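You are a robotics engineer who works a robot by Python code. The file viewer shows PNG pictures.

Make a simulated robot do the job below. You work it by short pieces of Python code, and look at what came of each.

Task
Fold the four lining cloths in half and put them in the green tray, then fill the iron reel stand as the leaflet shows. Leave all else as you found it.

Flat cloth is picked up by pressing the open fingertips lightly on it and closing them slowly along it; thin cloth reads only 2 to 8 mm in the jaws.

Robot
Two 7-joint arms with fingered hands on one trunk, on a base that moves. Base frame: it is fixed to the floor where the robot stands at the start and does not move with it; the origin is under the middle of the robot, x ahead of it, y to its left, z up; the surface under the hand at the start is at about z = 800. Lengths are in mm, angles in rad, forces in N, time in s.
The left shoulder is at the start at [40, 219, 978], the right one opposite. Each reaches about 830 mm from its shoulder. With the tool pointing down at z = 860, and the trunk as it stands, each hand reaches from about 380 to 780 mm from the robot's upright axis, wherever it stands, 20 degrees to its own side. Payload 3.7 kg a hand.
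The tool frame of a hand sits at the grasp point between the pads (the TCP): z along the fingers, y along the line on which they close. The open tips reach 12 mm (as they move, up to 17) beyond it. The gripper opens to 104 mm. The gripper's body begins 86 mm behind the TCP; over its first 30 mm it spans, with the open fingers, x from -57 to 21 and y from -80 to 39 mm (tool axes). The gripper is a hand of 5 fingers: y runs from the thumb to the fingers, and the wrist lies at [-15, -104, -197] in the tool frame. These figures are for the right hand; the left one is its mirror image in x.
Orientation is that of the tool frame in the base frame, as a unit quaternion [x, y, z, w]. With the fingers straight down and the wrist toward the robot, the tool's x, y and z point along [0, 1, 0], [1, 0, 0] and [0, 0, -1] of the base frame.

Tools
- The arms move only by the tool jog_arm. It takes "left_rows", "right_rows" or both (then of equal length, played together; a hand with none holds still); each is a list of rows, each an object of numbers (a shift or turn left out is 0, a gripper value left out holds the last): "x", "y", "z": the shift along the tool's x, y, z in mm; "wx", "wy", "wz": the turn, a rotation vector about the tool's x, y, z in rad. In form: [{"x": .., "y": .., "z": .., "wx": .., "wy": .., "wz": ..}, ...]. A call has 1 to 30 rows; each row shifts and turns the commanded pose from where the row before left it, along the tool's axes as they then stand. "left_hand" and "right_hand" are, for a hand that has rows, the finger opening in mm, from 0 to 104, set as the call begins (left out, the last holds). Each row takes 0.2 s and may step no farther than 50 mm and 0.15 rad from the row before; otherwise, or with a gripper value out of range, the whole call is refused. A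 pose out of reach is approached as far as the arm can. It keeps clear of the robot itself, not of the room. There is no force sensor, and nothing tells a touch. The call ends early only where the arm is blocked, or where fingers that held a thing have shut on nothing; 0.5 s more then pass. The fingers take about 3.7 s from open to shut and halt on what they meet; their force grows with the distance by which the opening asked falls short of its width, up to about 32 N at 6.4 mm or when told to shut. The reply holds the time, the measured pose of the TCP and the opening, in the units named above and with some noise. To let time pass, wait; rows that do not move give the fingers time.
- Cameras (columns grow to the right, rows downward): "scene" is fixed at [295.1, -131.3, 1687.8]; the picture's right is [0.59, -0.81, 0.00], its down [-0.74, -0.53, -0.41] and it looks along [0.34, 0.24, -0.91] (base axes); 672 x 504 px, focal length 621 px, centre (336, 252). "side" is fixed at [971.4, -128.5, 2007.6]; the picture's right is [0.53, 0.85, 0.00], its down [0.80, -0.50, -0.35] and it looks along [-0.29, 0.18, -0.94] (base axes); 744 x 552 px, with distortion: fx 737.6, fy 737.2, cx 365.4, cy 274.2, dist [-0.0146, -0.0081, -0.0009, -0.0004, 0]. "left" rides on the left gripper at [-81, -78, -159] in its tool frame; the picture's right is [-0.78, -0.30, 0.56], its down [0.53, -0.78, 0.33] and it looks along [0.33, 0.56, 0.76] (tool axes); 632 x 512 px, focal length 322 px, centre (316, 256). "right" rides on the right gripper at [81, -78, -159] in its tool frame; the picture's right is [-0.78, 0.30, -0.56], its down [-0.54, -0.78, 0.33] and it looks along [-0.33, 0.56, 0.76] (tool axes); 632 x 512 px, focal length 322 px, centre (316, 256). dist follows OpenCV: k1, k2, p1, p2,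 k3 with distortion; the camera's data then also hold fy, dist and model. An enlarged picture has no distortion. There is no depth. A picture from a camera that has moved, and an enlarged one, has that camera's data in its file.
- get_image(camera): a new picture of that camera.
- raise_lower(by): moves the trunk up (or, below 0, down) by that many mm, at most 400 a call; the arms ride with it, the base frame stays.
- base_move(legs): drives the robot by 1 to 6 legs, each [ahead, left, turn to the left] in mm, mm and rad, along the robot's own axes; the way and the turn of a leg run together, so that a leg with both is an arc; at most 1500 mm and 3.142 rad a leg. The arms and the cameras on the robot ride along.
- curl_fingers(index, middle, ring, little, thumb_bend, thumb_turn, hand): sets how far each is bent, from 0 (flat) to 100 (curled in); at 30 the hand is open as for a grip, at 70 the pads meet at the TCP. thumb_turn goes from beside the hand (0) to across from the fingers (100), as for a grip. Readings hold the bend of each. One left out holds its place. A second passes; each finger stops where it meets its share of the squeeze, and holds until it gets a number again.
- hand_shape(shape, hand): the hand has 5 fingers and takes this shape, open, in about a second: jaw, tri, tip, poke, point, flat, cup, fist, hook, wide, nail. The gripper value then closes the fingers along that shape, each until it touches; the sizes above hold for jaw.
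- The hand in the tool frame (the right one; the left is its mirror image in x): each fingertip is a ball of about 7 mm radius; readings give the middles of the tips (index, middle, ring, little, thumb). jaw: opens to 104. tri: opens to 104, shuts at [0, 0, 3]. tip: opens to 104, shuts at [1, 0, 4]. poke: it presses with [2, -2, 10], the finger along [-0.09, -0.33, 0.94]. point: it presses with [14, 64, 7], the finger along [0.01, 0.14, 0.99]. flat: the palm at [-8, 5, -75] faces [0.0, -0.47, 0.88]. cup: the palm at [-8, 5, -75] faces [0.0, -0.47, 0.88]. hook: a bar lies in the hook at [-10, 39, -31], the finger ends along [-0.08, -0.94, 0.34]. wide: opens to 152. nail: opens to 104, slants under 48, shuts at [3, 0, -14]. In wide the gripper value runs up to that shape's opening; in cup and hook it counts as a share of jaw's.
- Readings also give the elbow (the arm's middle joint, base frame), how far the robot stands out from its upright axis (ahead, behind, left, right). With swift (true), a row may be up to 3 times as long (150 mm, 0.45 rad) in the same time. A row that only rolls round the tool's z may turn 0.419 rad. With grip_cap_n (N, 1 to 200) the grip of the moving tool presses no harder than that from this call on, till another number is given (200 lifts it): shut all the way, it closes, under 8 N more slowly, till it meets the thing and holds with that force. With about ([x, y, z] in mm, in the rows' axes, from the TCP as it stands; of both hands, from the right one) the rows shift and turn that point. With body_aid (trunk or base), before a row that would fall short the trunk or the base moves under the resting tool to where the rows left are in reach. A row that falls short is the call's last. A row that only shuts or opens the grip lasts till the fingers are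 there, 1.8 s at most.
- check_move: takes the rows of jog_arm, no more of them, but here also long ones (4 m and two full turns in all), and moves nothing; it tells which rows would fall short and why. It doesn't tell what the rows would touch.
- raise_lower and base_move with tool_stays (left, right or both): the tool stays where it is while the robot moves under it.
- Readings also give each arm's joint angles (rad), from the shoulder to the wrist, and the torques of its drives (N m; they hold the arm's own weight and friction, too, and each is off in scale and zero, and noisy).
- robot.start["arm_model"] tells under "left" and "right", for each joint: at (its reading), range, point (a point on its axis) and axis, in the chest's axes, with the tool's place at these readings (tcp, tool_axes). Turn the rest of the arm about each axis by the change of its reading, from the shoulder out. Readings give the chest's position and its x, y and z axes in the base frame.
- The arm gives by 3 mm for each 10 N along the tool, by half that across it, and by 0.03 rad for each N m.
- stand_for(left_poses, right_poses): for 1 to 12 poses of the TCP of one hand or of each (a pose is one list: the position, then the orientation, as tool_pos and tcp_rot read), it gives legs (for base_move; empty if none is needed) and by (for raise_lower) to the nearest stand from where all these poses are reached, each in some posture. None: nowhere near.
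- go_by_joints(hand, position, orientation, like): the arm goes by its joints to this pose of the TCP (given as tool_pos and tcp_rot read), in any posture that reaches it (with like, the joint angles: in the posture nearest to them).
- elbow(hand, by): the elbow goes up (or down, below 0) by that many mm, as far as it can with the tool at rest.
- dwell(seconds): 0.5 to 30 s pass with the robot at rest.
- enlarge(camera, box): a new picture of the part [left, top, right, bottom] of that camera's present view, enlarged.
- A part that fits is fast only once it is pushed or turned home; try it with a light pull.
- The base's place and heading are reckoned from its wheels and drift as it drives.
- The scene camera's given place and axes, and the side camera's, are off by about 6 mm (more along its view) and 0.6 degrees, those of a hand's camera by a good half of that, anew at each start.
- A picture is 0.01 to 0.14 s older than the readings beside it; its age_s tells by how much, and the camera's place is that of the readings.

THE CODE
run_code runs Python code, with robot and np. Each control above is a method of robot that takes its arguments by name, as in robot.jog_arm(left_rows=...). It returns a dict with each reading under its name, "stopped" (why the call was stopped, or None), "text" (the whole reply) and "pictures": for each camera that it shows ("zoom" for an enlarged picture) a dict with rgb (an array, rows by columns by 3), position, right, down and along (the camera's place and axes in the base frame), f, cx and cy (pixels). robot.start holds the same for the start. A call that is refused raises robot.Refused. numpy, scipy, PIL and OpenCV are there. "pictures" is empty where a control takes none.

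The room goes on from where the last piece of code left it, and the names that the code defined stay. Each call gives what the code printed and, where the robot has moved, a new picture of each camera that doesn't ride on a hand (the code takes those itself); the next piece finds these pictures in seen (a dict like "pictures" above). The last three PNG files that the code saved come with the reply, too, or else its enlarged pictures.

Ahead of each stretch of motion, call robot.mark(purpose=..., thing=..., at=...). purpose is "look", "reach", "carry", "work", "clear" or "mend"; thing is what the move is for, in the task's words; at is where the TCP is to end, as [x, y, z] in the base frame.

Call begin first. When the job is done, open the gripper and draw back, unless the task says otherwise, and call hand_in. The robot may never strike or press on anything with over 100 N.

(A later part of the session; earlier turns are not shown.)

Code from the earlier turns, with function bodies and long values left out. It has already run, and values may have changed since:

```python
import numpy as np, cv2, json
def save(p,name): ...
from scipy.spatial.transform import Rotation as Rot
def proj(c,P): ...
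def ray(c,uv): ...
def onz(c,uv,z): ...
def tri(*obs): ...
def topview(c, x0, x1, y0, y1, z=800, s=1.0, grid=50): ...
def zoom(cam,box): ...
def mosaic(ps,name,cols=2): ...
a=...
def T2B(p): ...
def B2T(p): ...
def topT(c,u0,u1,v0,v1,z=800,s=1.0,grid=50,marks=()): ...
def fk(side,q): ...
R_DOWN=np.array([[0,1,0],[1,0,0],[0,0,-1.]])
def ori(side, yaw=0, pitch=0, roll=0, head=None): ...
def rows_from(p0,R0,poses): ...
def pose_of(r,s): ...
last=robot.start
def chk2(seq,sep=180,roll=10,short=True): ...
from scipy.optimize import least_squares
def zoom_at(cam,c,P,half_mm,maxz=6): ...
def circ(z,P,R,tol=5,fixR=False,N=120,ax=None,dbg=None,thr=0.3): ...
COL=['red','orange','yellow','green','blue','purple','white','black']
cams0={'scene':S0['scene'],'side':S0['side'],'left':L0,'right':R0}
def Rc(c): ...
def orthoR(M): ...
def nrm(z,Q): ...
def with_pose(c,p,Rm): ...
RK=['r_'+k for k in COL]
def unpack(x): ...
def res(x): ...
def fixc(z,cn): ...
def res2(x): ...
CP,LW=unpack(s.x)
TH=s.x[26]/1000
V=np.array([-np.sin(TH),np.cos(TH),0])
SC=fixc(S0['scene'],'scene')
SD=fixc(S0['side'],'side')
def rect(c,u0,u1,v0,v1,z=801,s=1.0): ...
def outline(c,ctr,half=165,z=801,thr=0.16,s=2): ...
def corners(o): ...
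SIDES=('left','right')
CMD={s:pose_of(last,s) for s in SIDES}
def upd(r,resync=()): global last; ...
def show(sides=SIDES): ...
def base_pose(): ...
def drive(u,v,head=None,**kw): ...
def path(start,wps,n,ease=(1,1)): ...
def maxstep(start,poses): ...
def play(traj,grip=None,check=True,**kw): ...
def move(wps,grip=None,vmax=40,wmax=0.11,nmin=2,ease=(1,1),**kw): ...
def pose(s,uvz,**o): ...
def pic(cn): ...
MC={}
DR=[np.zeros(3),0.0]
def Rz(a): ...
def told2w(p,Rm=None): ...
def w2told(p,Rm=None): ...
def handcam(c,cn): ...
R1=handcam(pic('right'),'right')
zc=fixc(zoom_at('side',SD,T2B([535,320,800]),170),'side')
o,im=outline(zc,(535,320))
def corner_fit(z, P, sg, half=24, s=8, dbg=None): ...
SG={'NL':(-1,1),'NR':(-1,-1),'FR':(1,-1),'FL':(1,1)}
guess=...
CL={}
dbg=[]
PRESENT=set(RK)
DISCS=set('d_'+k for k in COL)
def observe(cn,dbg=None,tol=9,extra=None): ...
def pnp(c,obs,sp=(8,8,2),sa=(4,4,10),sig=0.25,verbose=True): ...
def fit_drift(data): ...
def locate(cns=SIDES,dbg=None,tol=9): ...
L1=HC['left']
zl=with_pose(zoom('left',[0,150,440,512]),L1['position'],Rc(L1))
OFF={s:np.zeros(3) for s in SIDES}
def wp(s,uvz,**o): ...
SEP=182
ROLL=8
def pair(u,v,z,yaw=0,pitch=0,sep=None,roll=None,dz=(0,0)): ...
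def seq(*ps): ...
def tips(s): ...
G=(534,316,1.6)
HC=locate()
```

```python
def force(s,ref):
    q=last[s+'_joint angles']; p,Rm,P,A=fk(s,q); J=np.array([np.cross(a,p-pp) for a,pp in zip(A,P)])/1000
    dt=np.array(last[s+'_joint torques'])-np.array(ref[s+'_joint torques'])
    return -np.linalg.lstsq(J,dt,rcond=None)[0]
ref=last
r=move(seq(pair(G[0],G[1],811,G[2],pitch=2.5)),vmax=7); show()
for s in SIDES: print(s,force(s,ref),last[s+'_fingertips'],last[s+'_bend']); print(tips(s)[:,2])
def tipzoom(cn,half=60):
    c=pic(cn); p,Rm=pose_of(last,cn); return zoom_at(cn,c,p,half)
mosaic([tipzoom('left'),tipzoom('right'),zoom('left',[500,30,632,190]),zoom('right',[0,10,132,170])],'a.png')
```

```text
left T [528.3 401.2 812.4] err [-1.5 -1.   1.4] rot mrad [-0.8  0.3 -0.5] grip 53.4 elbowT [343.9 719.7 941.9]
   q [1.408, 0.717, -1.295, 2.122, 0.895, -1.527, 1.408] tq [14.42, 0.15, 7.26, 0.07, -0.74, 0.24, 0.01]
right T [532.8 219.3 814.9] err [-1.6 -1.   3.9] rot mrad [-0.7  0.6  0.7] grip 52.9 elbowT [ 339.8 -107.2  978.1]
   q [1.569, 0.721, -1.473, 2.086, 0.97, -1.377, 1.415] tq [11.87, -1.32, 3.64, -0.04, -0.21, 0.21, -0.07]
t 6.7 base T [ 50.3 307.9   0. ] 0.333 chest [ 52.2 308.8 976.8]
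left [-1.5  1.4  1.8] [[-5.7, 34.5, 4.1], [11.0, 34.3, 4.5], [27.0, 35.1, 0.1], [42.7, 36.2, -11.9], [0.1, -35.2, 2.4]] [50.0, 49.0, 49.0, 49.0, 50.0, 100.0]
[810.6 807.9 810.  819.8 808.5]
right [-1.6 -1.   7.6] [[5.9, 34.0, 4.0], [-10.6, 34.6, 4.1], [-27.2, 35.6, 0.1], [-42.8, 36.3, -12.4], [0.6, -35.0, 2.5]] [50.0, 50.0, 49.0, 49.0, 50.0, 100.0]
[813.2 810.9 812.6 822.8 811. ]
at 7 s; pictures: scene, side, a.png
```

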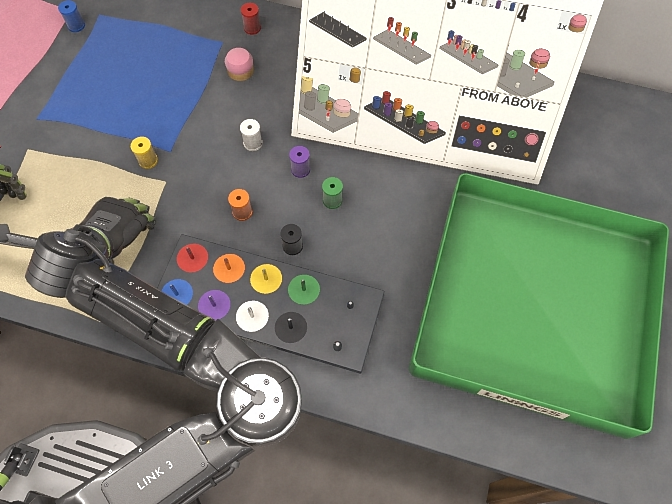

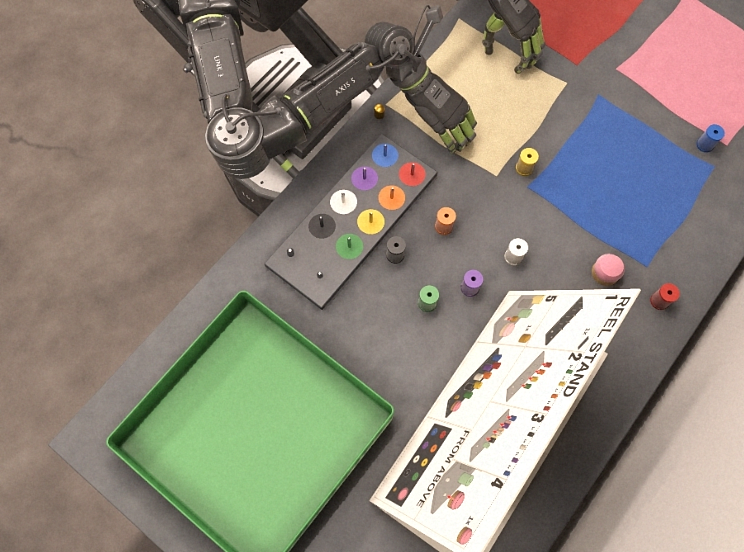

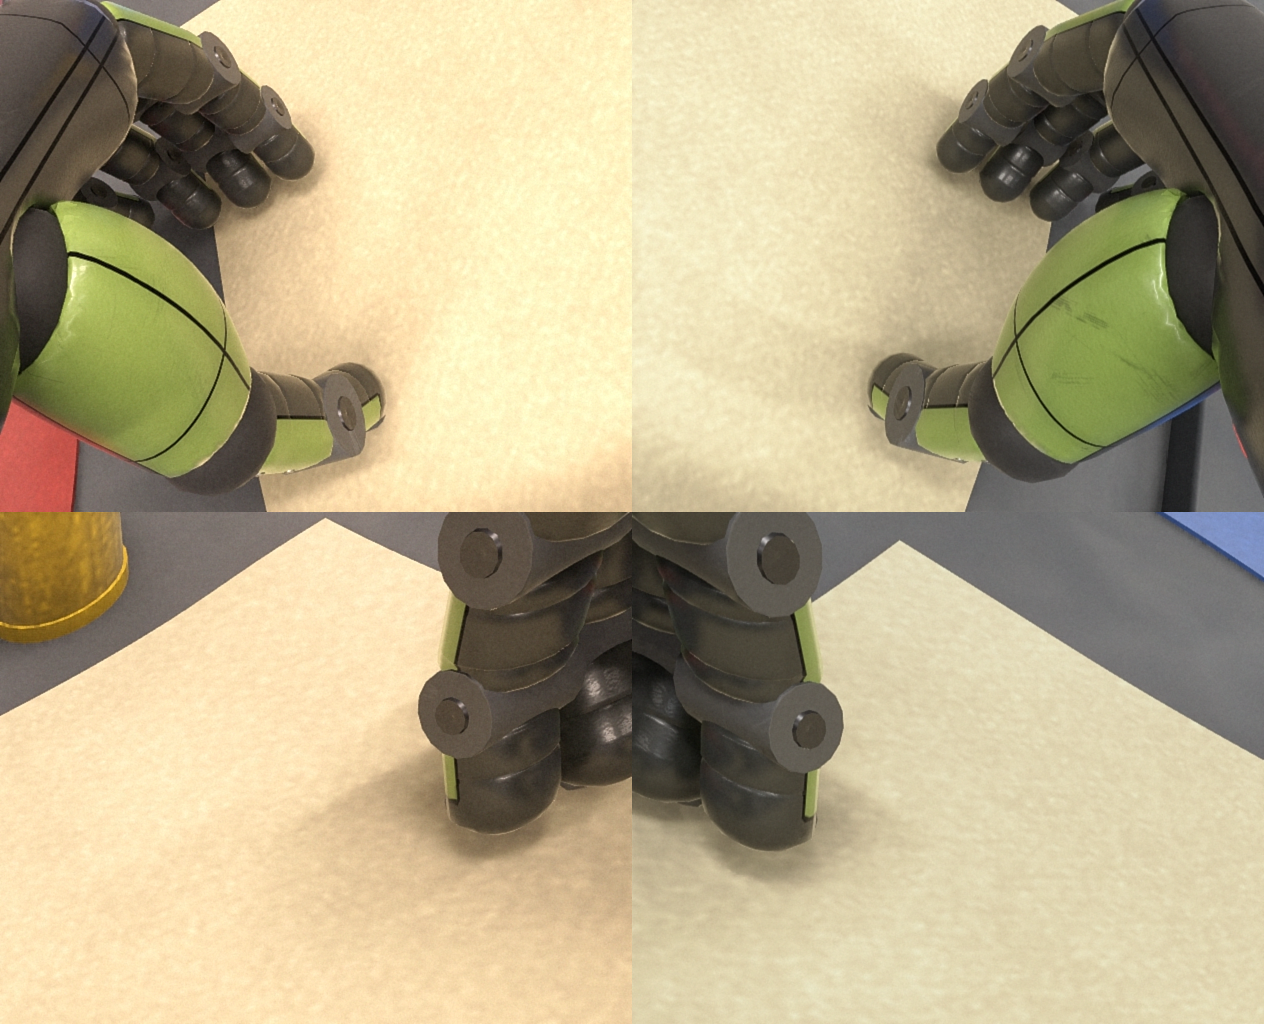

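```python
OFF['right'][2]=-2.5; OFF['left'][2]=0.0
# keep the told frame of the touch-down for this pinch
start={s:CMD[s] for s in SIDES}
def pinch_traj(dz,n=11,p1=5.0):
    tr={}
    for s in SIDES:
        p,Rm=CMD[s]; tr[s]=[]
        for i in range(1,n+1):
            a=np.radians(p1)*min(1,i/9)**1.8
            tr[s].append((p+[0,0,dz[s]],Rot.from_rotvec(-V*a).as_matrix()@Rm))
    return tr
robot.mark(purpose='work',thing='cream lining cloth',at=CMD['right'][0].tolist())
r=play(pinch_traj({'left':-2.5,'right':0}),grip=0); show()
for s in SIDES: print(s,force(s,ref),last[s+'_fingertips'],last[s+'_bend']); print(tips(s)[:,2])
mosaic([pic('left'),pic('right'),tipzoom('left'),tipzoom('right')],'a.png')
save(zoom_at('side',SD,T2B([535,320,820]),160),'b.png')
```

```text
left T [529.4 401.2 810.7] err [-0.5 -1.1  2.2] rot mrad [ 1.8  5.2 -1.3] grip 2.3 elbowT [340.8 722.7 937. ]
   q [1.388, 0.73, -1.312, 2.178, 0.787, -1.518, 1.443] tq [12.44, 1.3, 6.35, 0.51, -0.68, 0.31, 0.1]
right T [533.3 218.8 813.3] err [-1.1 -1.5  2.3] rot mrad [-1.   0.8 -4.9] grip 0.0 elbowT [ 337.6 -110.7  973. ]
   q [1.546, 0.735, -1.489, 2.149, 0.843, -1.381, 1.473] tq [12.51, -2.3, 4.87, 1.22, -0.49, 0.21, 0.11]
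t 9.5 base T [ 50.3 307.9   0. ] 0.333 chest [ 52.3 308.7 976.6]
left [ 0.2 -0.4  4.3] [[-5.6, -2.1, 1.5], [10.1, -2.7, 2.2], [26.9, -0.8, 1.3], [43.3, 3.0, -12.5], [0.1, -12.1, 1.3]] [72.0, 72.0, 72.0, 72.0, 63.0, 100.0]
[809.7 806.8 805.6 817.4 807.9]
right [ 1.2 -2.1  4.5] [[6.4, -3.8, 2.0], [-11.3, -3.8, 1.3], [-26.6, -1.8, -0.2], [-42.2, 1.4, -12.1], [-1.0, -7.9, -1.1]] [72.0, 73.0, 72.0, 72.0, 63.0, 100.0]
[809.2 807.5 807.2 817.2 810.7]
at 10 s; pictures: scene, side, a.png, b.png
```

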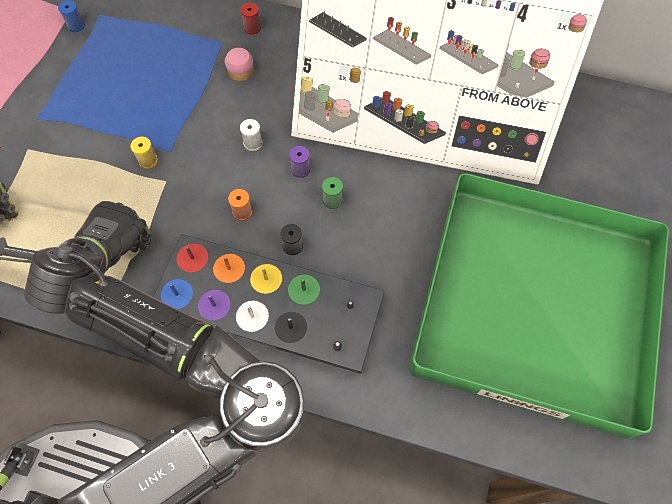

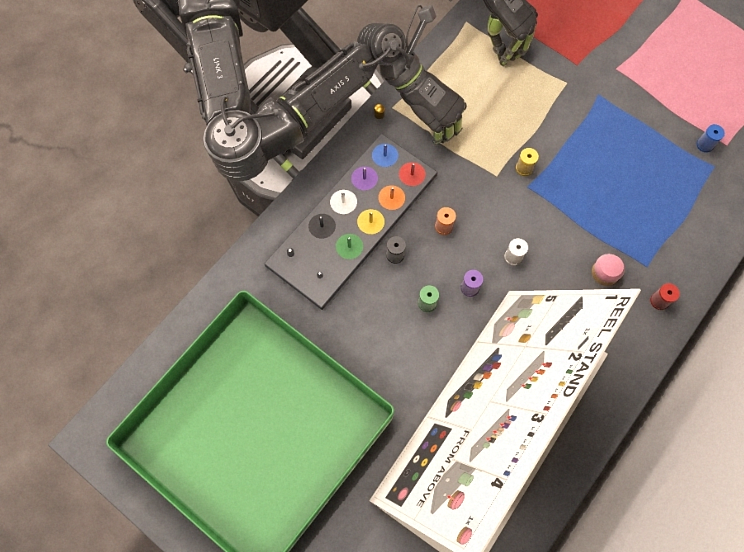

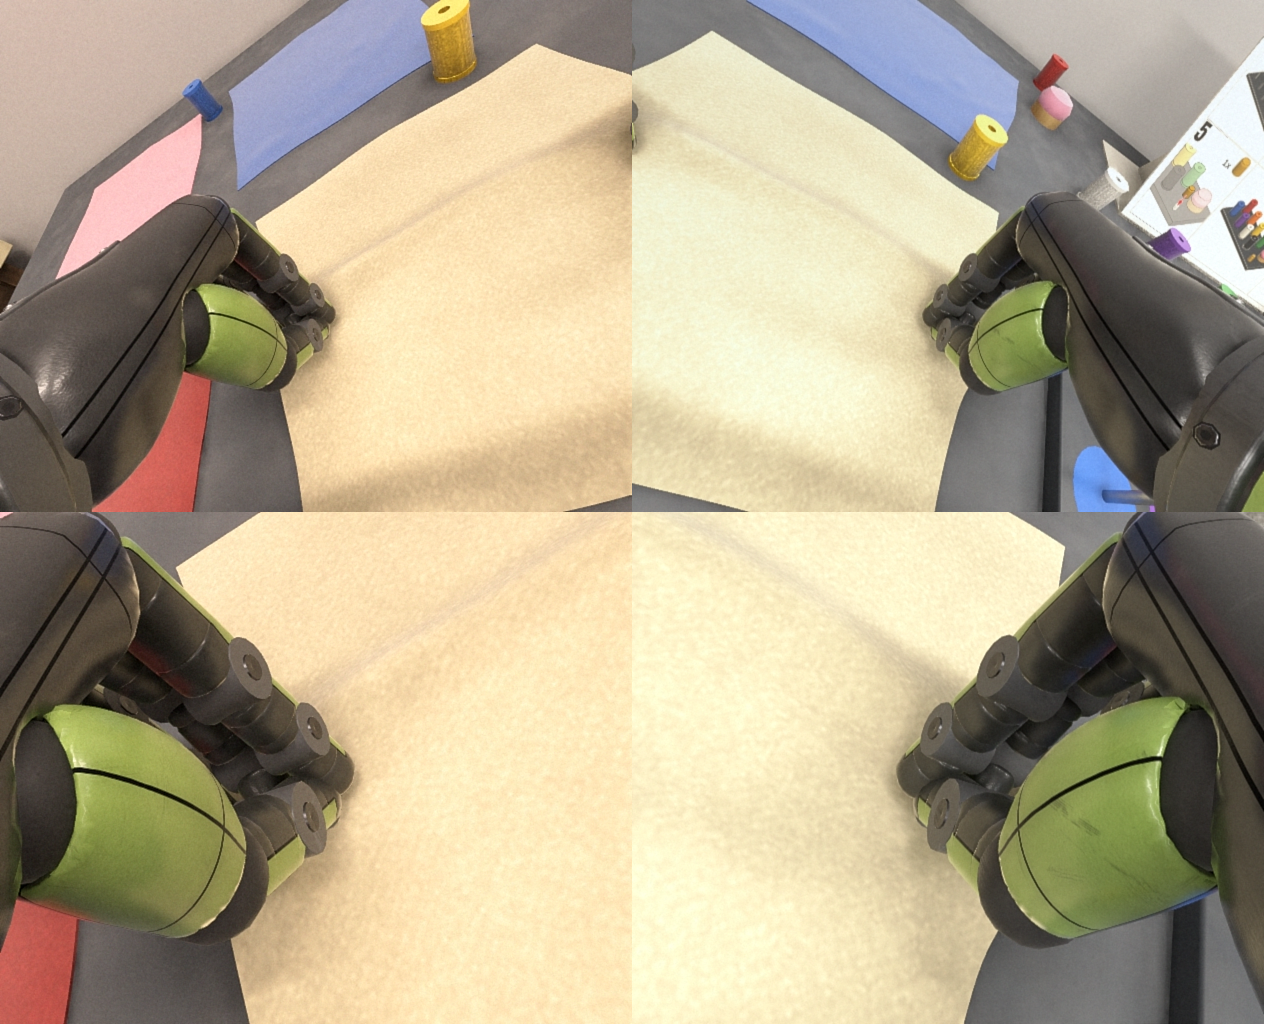

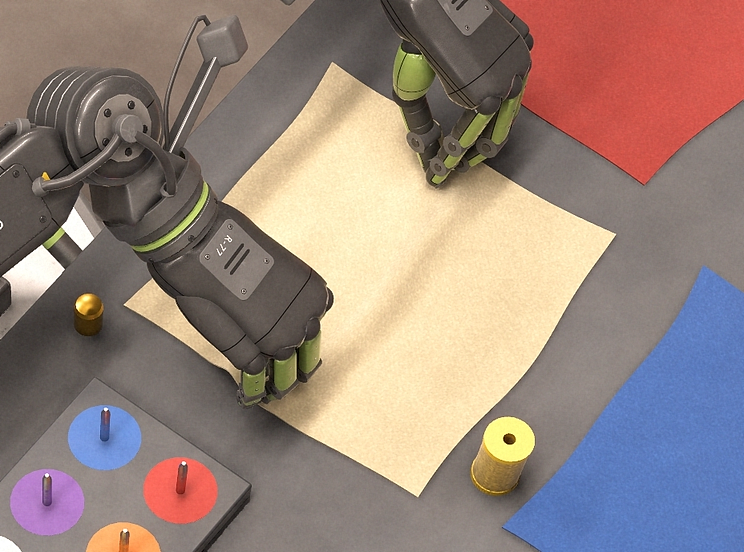

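```python
def fx(cn,uvz,half,c=None):
    if cn in ('side','scene'): return fixc(zoom_at(cn,SD if cn=='side' else SC,T2B(uvz),half),cn)
    c=handcam(pic(cn),cn) if c is None else c
    z=zoom_at(cn,c,T2B(uvz),half); return with_pose(z,c['position'],Rc(c))
mosaic([fx('side',[535,410,810],50),fx('side',[535,225,810],50),fx('scene',[535,225,810],50),fx('scene',[535,400,810],60)],'a.png')
zc=fx('side',[535,320,800],170); topT(zc,370,700,160,480,z=801,s=2.5,grid=25).save('b.png')
mosaic([zoom('left',[270,260,376,346]),zoom('right',[256,260,362,346]),zoom('left',[526,80,632,166]),zoom('right',[0,80,106,166])],'c.png')
```

```text
at 10 s; pictures: a.png, b.png, c.png
```

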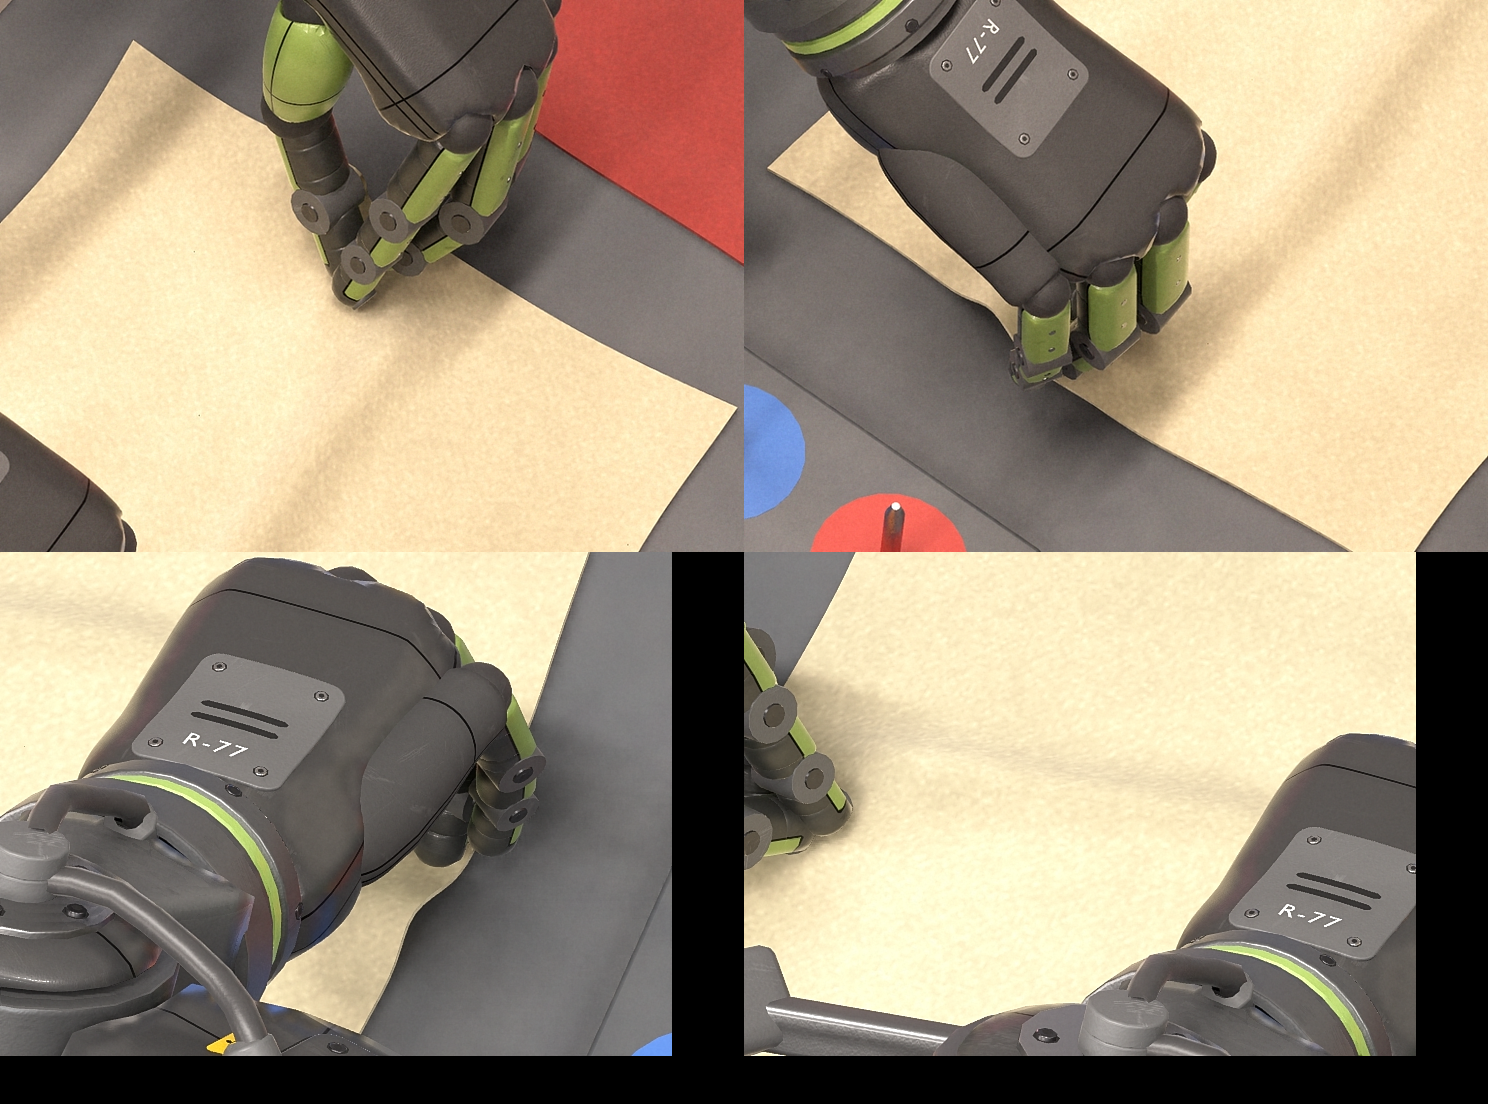

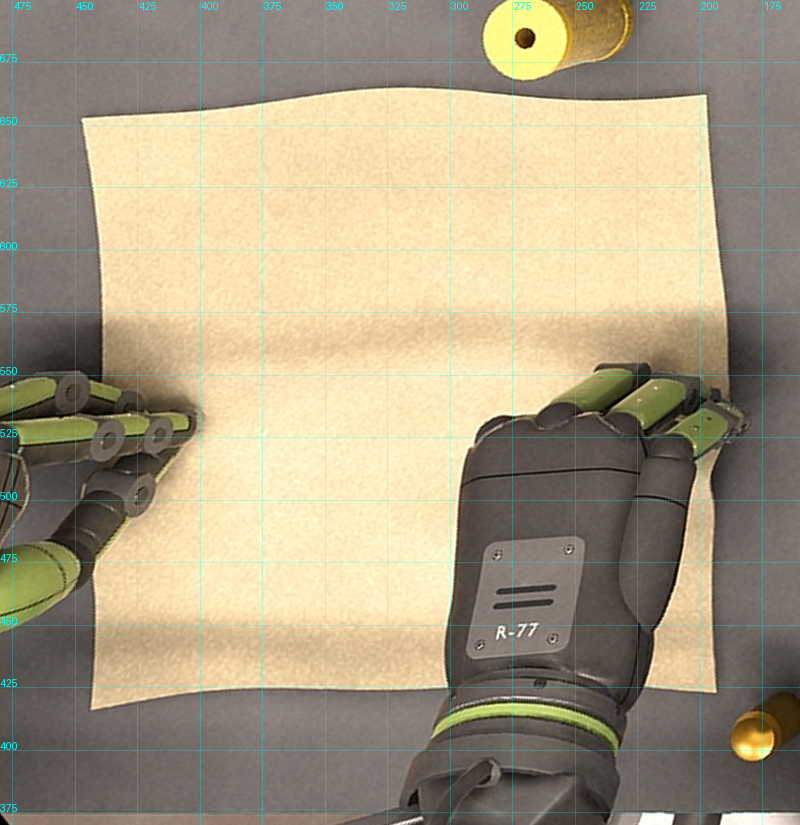

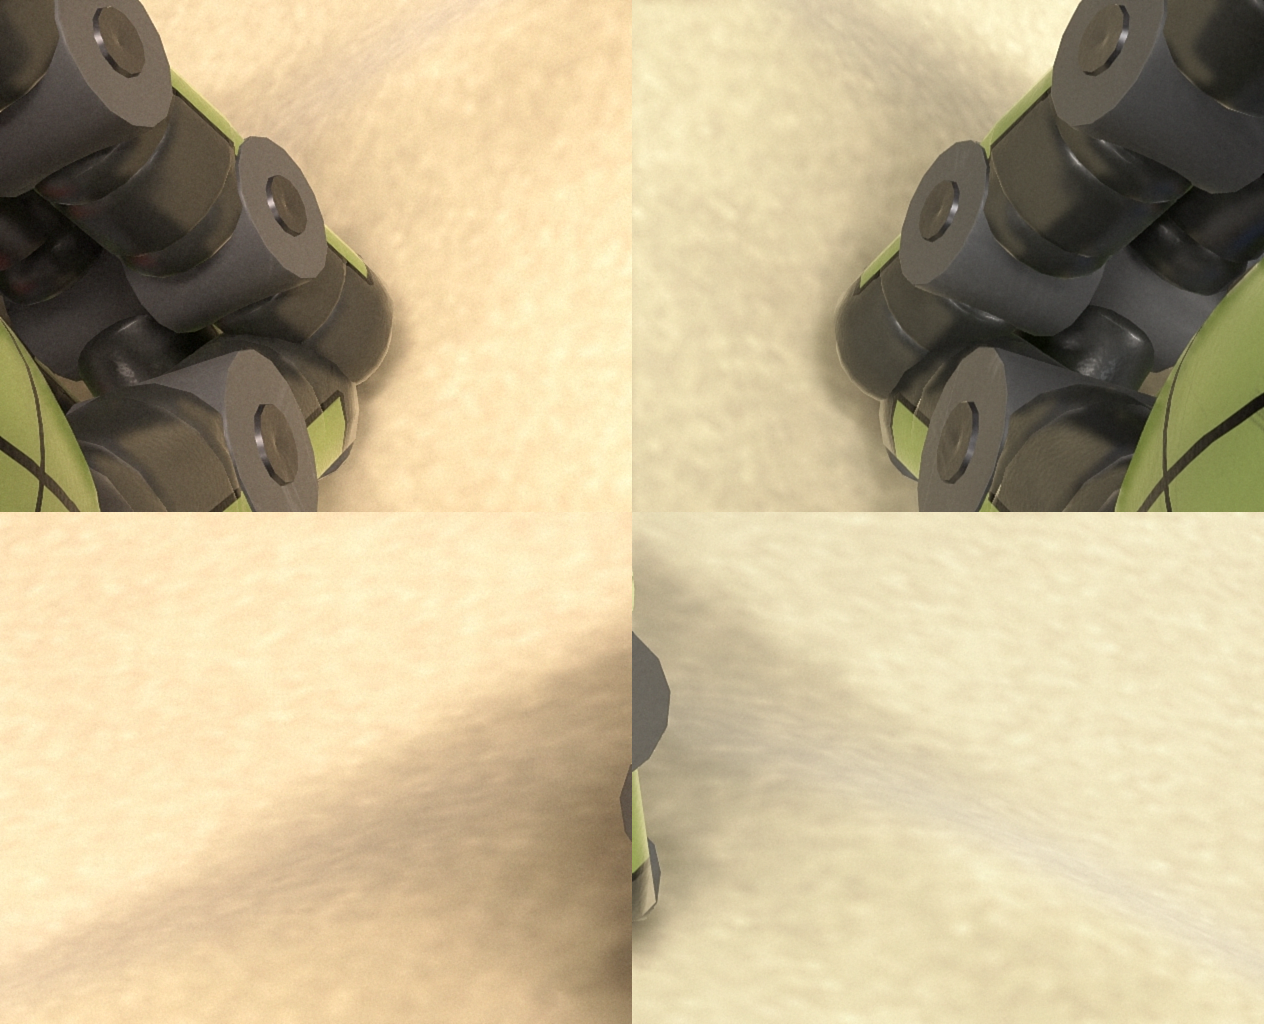

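```python
robot.mark(purpose='carry',thing='cream lining cloth',at=(CMD['right'][0]+[0,0,25]).tolist())
r=move({s:[(CMD[s][0]+[0,0,25],CMD[s][1])] for s in SIDES},vmax=8); show()
for s in SIDES: print(s,last[s+'_fingertips'],last[s+'_bend'])
mosaic([pic('left'),pic('right'),tipzoom('left'),tipzoom('right')],'a.png')
save(zoom_at('side',SD,T2B([535,320,820]),160),'b.png')
```

```text
STOPPED: stopped in row 1 (right hand): the held thing left the tool; the commanded pose is now the measured one
t: 10.8
left_tool_pos: [365.5, 554.1, 810.9]
left_tcp_rot: [0.569, 0.817, 0.012, 0.093]
left_grip_width: 0.0
left_shape: jaw
left_bend: [71.0, 73.0, 72.0, 72.0, 68.0, 100.0]
left_fingertips: [[-6.3, -0.2, 2.1], [10.9, -2.2, 1.4], [26.9, -0.8, 1.3], [43.3, 3.0, -12.5], [1.1, -4.5, -0.2]]
left_joint angles: [1.388, 0.73, -1.312, 2.18, 0.785, -1.518, 1.445]
left_joint torques: [13.07, 0.56, 7.13, 0.24, -0.68, 0.25, 0.12]
left_elbow: [80.9, 794.9, 937.0]
right_tool_pos: [429.7, 384.0, 813.9]
right_tcp_rot: [0.562, 0.821, 0.093, -0.019]
right_grip_width: 0.0
right_shape: jaw
right_bend: [72.0, 73.0, 72.0, 72.0, 64.0, 100.0]
right_fingertips: [[6.4, -3.8, 2.0], [-9.2, -3.3, 2.6], [-26.9, -1.0, -0.1], [-42.2, 1.4, -12.1], [-1.2, -6.9, -0.9]]
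right_joint angles: [1.548, 0.735, -1.487, 2.15, 0.846, -1.381, 1.473]
right_joint torques: [13.07, -0.65, 5.39, 0.64, -0.67, 0.39, 0.02]
right_elbow: [355.2, 8.0, 973.0]
left joints allow a turn about the tool's z of: [4.014, -1.745]
right joints allow a turn about the tool's z of: [1.745, -4.014]
trunk travel left (down, up): [-214.0, 258.0]
robot x, y, heading: [-55.0, 307.1, 0.333]
stands out: [520.0, 430.0, 480.0, 480.0]
chest position: [-53.3, 308.6, 976.7]
chest axes: [[0.9455, 0.3256, -0.0011], [-0.3256, 0.9455, 0.0], [0.0011, 0.0004, 1.0]]
stopped in row 1 (right hand): the held thing left the tool; the commanded pose is now the measured one
left T [529.1 400.9 810.9] err [0. 0. 0.] rot mrad [0. 0. 0.] grip 0.0 elbowT [340.8 722.7 937. ]
   q [1.388, 0.73, -1.312, 2.18, 0.785, -1.518, 1.445] tq [13.07, 0.56, 7.13, 0.24, -0.68, 0.25, 0.12]
right T [533.  219.1 813.9] err [0. 0. 0.] rot mrad [0. 0. 0.] grip 0.0 elbowT [ 337.6 -110.7  973. ]
   q [1.548, 0.735, -1.487, 2.15, 0.846, -1.381, 1.473] tq [13.07, -0.65, 5.39, 0.64, -0.67, 0.39, 0.02]
t 10.8 base T [ 50.3 307.9   0. ] 0.333 chest [ 52.4 308.7 976.7]
left [[-6.3, -0.2, 2.1], [10.9, -2.2, 1.4], [26.9, -0.8, 1.3], [43.3, 3.0, -12.5], [1.1, -4.5, -0.2]] [71.0, 73.0, 72.0, 72.0, 68.0, 100.0]
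right [[6.4, -3.8, 2.0], [-9.2, -3.3, 2.6], [-26.9, -1.0, -0.1], [-42.2, 1.4, -12.1], [-1.2, -6.9, -0.9]] [72.0, 73.0, 72.0, 72.0, 64.0, 100.0]
at 11 s; pictures: scene, side, a.png, b.png
```

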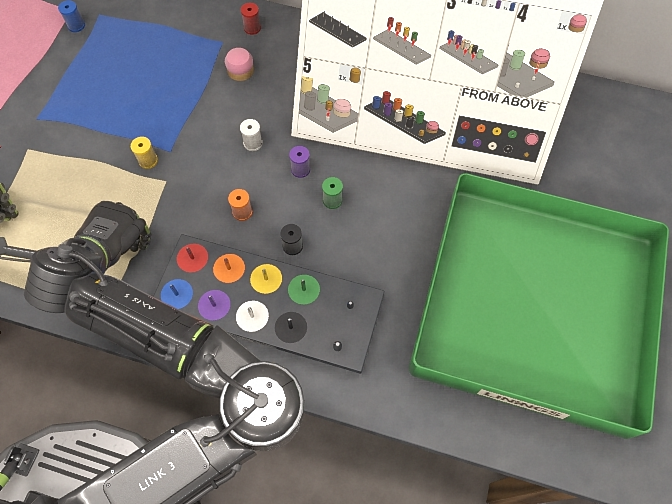

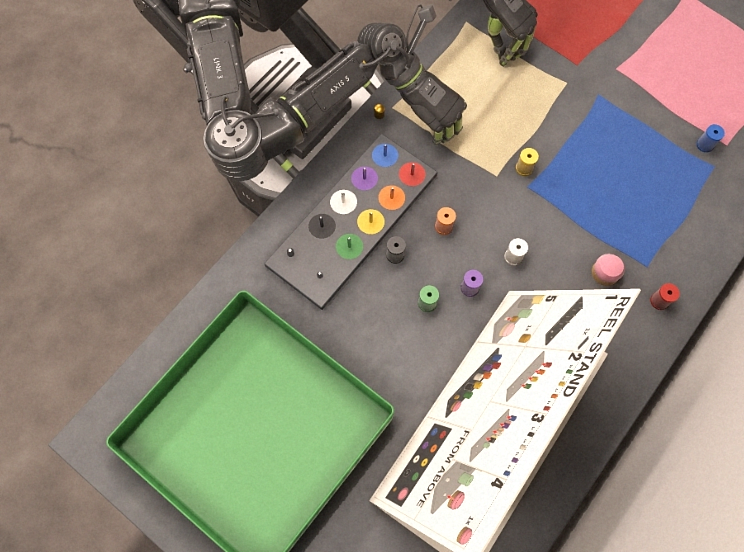

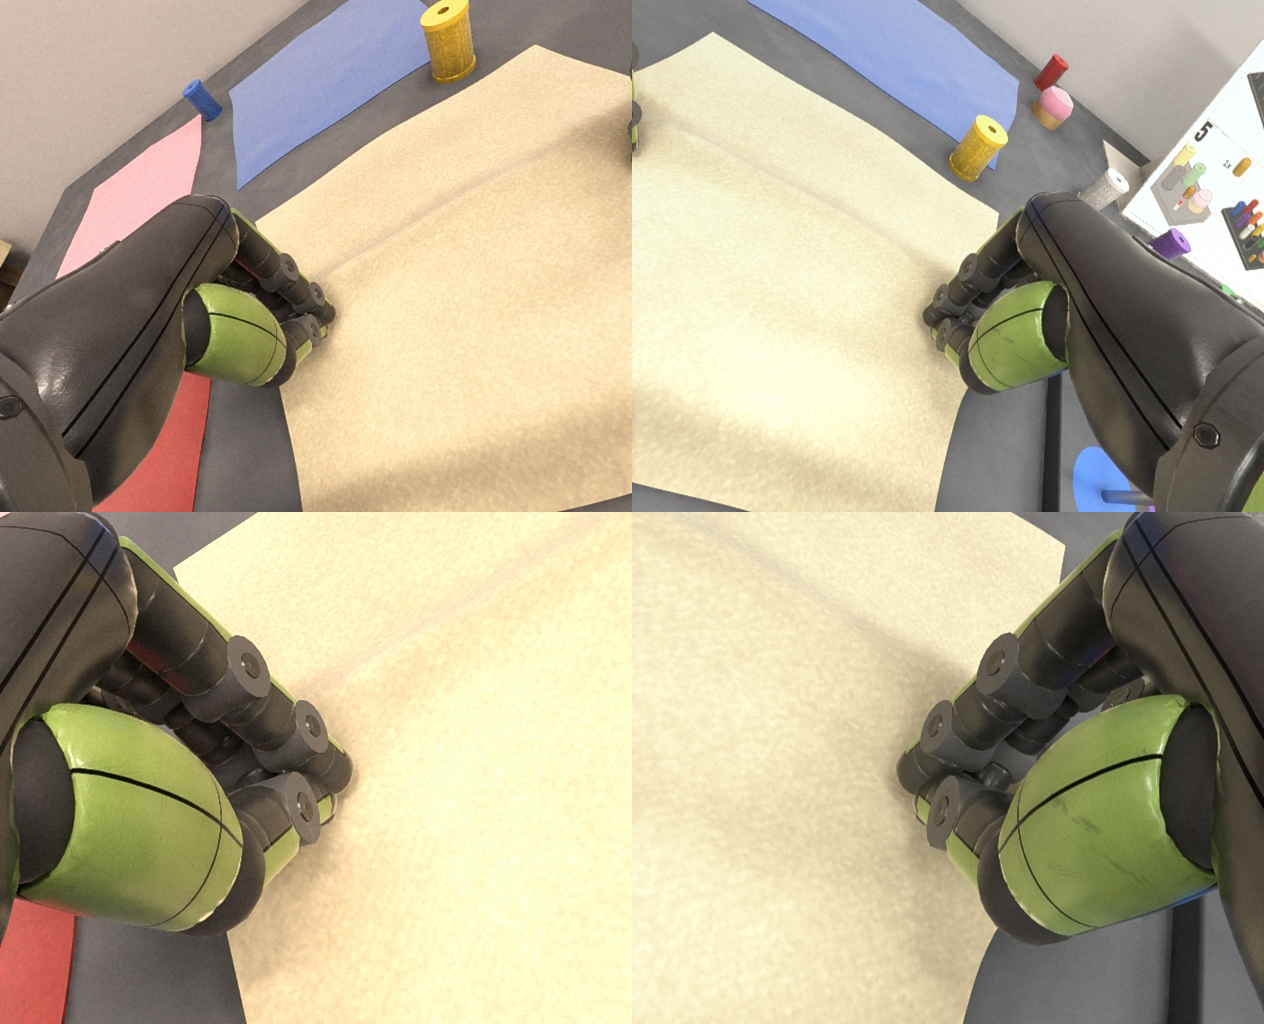

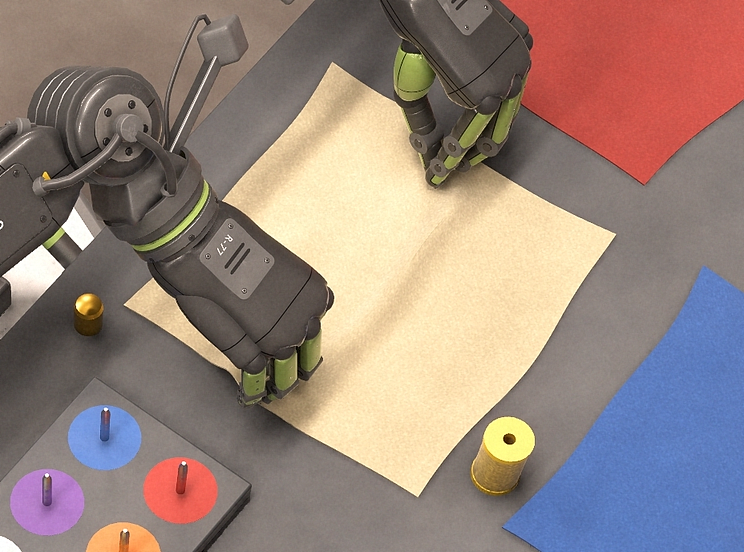

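```python
for k in list(CL):
    if k[0]=='cream' and k[1][0]=='N': del CL[k]
HC=locate()
def hp(im,s1=1.0,s2=6):
    g=im.astype(np.float32).mean(-1); g=cv2.GaussianBlur(g,(0,0),s1)-cv2.GaussianBlur(g,(0,0),s2); return g/np.sqrt(cv2.GaussianBlur(g*g,(0,0),8)+1e-3)
def sweep(cs,u0,u1,v0,v1,zs,s=2,win=7):
    sc=[]
    for z in zs:
        H=[hp(rect(c,u0,u1,v0,v1,z,s)) for c in cs]; t=0
        for i in range(len(H)):
            for j in range(i): t=t+H[i]*H[j]
        sc.append(cv2.GaussianBlur(t,(0,0),win))
    sc=np.array(sc); return np.array(zs)[sc.argmax(0)],sc.max(0)
zl=with_pose(zoom('left',[280,60,632,345]),HC['left']['position'],Rc(HC['left'])); zr=with_pose(zoom('right',[0,60,352,345]),HC['right']['position'],Rc(HC['right']))
zs_=fx('side',[540,316,805],110)
Hm,cf=sweep([zl,zr,zs_],440,640,230,400,np.arange(798,835,0.5))
import matplotlib; matplotlib.use('Agg'); import matplotlib.pyplot as plt
fig,a=plt.subplots(1,3,figsize=(16,6)); m=a[0].imshow(Hm,extent=[400,230,440,640],cmap='turbo'); plt.colorbar(m); a[1].imshow(cf,extent=[400,230,440,640])
for v in (380,350,316,280,250): a[2].plot(640-np.arange(400)/2,Hm[:,int((400-v)*2)],label=str(v))
a[2].legend(); plt.savefig('a.png'); plt.close()
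```

```text
drift T [2.3 3.9 0. ] mrad 2.0 rest [[ 1.  -0.5 -0.4  2.3  0.4  0.2]
 [-1.   0.5 -0.1 -5.5 -5.1 -0.1]] [['r_yellow', 'r_blue', 'creamFR', 'blueNL', 'blueFL', 'pinkFL', 'pinkFR'], ['r_yellow', 'r_purple', 'r_white', 'd_red', 'd_blue', 'creamFR', 'creamFL', 'blueFR']]
  pnp n 7 dpos T [ 0.9 -1.  -0.5] drot mrad [ 2.5 -0.4  0.5] res {'r_yellow': 0.68, 'r_blue': 0.16, 'creamFR': 0.17, 'blueNL': 0.29, 'blueFL': 0.63, 'pinkFL': 0.18, 'pinkFR': 3.06}
  pnp n 8 dpos T [-0.7  0.9 -0.1] drot mrad [-7.3 -2.9 -0.3] res {'r_yellow': 0.4, 'r_purple': 0.14, 'r_white': 0.25, 'd_red': 2.7, 'd_blue': 0.24, 'creamFR': 0.67, 'creamFL': 0.01, 'blueFR': 0.13}
Traceback (most recent call last):
  File "code20", line 17, in <module>
    import matplotlib; matplotlib.use('Agg'); import matplotlib.pyplot as plt
    ^^^^^^^^^^^^^^^^^
ModuleNotFoundError: No module named 'matplotlib'
at 11 s; pictures: 267_zoom.png, 268_zoom.png, 269_zoom.png
```

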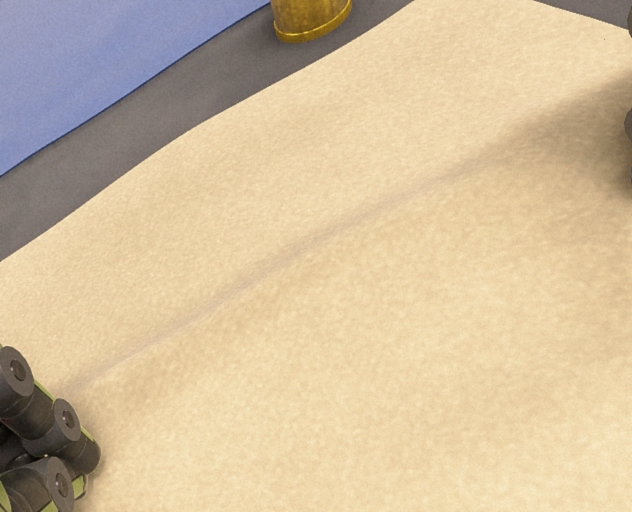

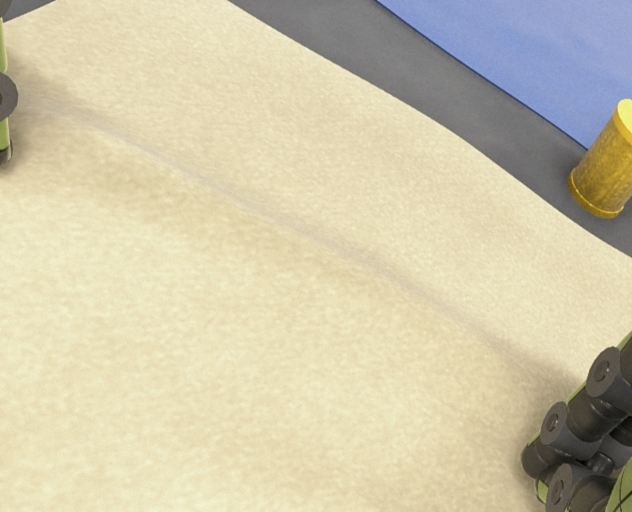

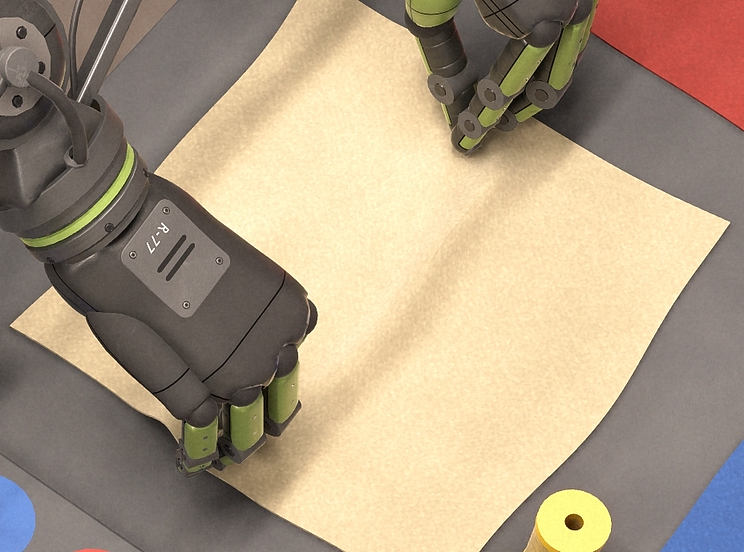

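```python
def heat(Hm,lo,hi,k=2):
    return cv2.resize(cv2.applyColorMap((np.clip((Hm-lo)/(hi-lo),0,1)*255).astype(np.uint8),cv2.COLORMAP_TURBO)[...,::-1],None,fx=k,fy=k,interpolation=cv2.INTER_NEAREST)
mosaic([heat(Hm,798,825),heat(cf,0,2)],'a.png')
for v in (380,350,316,280,250): print(v,[(u,float(Hm[int((640-u)*2),int((400-v)*2)])) for u in range(450,630,10)])
```

```text
380 [(450, 798.0), (460, 802.0), (470, 829.5), (480, 824.5), (490, 831.5), (500, 820.5), (510, 809.5), (520, 802.0), (530, 802.5), (540, 803.0), (550, 819.0), (560, 809.5), (570, 801.5), (580, 801.0), (590, 800.5), (600, 800.5), (610, 800.5), (620, 800.5)]
350 [(450, 831.5), (460, 834.5), (470, 798.0), (480, 828.0), (490, 820.5), (500, 800.5), (510, 800.5), (520, 801.5), (530, 802.0), (540, 802.5), (550, 806.0), (560, 810.0), (570, 800.5), (580, 801.0), (590, 801.0), (600, 800.5), (610, 800.5), (620, 800.5)]
316 [(450, 834.5), (460, 834.5), (470, 827.5), (480, 834.0), (490, 802.0), (500, 801.0), (510, 800.5), (520, 801.0), (530, 801.5), (540, 802.0), (550, 804.5), (560, 810.0), (570, 806.5), (580, 801.0), (590, 800.5), (600, 800.5), (610, 800.5), (620, 800.5)]
280 [(450, 818.0), (460, 818.0), (470, 823.5), (480, 828.5), (490, 802.5), (500, 831.0), (510, 801.5), (520, 800.5), (530, 800.5), (540, 801.0), (550, 805.0), (560, 809.0), (570, 806.0), (580, 801.0), (590, 800.5), (600, 800.5), (610, 800.5), (620, 800.5)]
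250 [(450, 798.0), (460, 832.0), (470, 811.0), (480, 810.0), (490, 820.5), (500, 822.0), (510, 826.0), (520, 813.0), (530, 798.5), (540, 801.5), (550, 804.0), (560, 807.0), (570, 802.5), (580, 801.5), (590, 800.5), (600, 800.5), (610, 800.5), (620, 800.5)]
at 11 s; pictures: a.png
```

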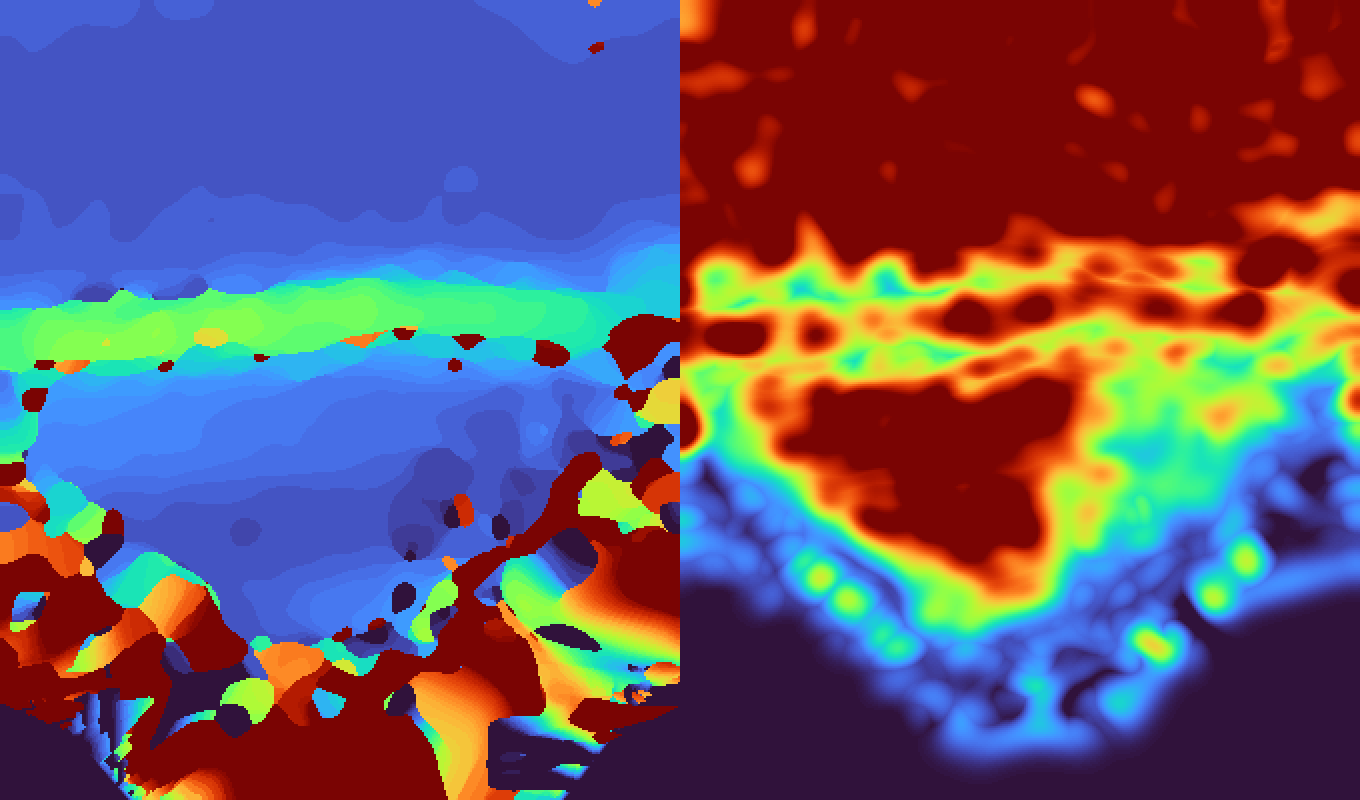

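```python
del CL[('pink','FR')]
SEP=195; TOE=10
def pair(u,v,z,yaw=0,pitch=0.8,sep=None,roll=0,toe=None,dz=(0,0),dp=(0,0)):
    sep=SEP if sep is None else sep; toe=TOE if toe is None else toe; a=np.radians(yaw); out={}
    for s,sg,d,q in (('left',1,dz[0],dp[0]),('right',-1,dz[1],dp[1])):
        # pitch turns about the fold line, toe about the hand's own axis
        Rm=(Rot.from_euler('z',TH+a)*Rot.from_euler('y',-np.radians(pitch+q))*Rot.from_euler('x',-sg*np.radians(roll))*Rot.from_euler('z',-sg*np.radians(toe))).as_matrix()@R_DOWN
        out[s]=w2told(T2B(np.array([u-sg*sep/2*np.sin(a),v+sg*sep/2*np.cos(a),z+d])-OFF[s]),Rm)
    return out
def camgap(pp):
    return np.linalg.norm((pp['left'][0]+pp['left'][1]@[-85.5,-85.6,-170.5])-(pp['right'][0]+pp['right'][1]@[85.5,-85.6,-170.5]))
G=(541,316,1.2); h=pair(G[0],G[1],830,G[2]); print(camgap(h),camgap(CMD))
up={s:(CMD[s][0]+[0,0,14],CMD[s][1]) for s in SIDES}
robot.mark(purpose='mend',thing='cream lining cloth',at=h['right'][0].tolist())
tr={s:path(CMD[s],[up[s]],2,ease=(0,0))+path(up[s],[h[s]],12,ease=(0,1)) for s in SIDES}
print(min(camgap({s:tr[s][i] for s in SIDES}) for i in range(14)))
r=play(tr,grip=78); show()
for s in SIDES: print(s,last[s+'_fingertips'],last[s+'_bend'])
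mosaic([pic('left'),pic('right'),tipzoom('left'),tipzoom('right')],'a.png')
zc=fx('side',[535,320,800],170); topT(zc,370,700,160,480,z=801,s=2.5,grid=25).save('b.png')
```

```text
56.381895114571655 59.45377295854007
56.381895114571584
left T [537.  408.1 831. ] err [-0.5 -0.3  1. ] rot mrad [4.1 2.6 3.4] grip 78.4 elbowT [350.7 711.9 961. ]
   q [1.485, 0.688, -1.292, 2.039, 1.005, -1.541, 1.136] tq [14.86, 0.2, 7.62, -0.06, -0.69, 0.36, 0.16]
right T [541.5 213.7 831.8] err [ 0.3  0.2 -0.7] rot mrad [0.4 4.  2.5] grip 76.8 elbowT [346.2 -97.8 995. ]
   q [1.632, 0.684, -1.466, 2.002, 1.079, -1.395, 1.141] tq [14.28, -1.46, 6.54, -0.05, -0.53, 0.44, -0.01]
t 14.0 base T [ 50.3 307.9   0. ] 0.333 chest [ 53.2 308.7 976.6]
left [[-6.3, 46.6, 4.4], [11.1, 45.2, 3.4], [27.2, 46.6, -0.3], [42.4, 45.4, -14.2], [0.9, -48.1, 4.0]] [40.0, 40.0, 40.0, 42.0, 40.0, 99.0]
right [[6.7, 46.0, 3.6], [-11.1, 46.0, 5.0], [-27.6, 47.4, 0.1], [-41.9, 46.6, -14.3], [-0.6, -46.5, 3.6]] [40.0, 40.0, 40.0, 41.0, 41.0, 99.0]
at 14 s; pictures: scene, side, a.png, b.png
```

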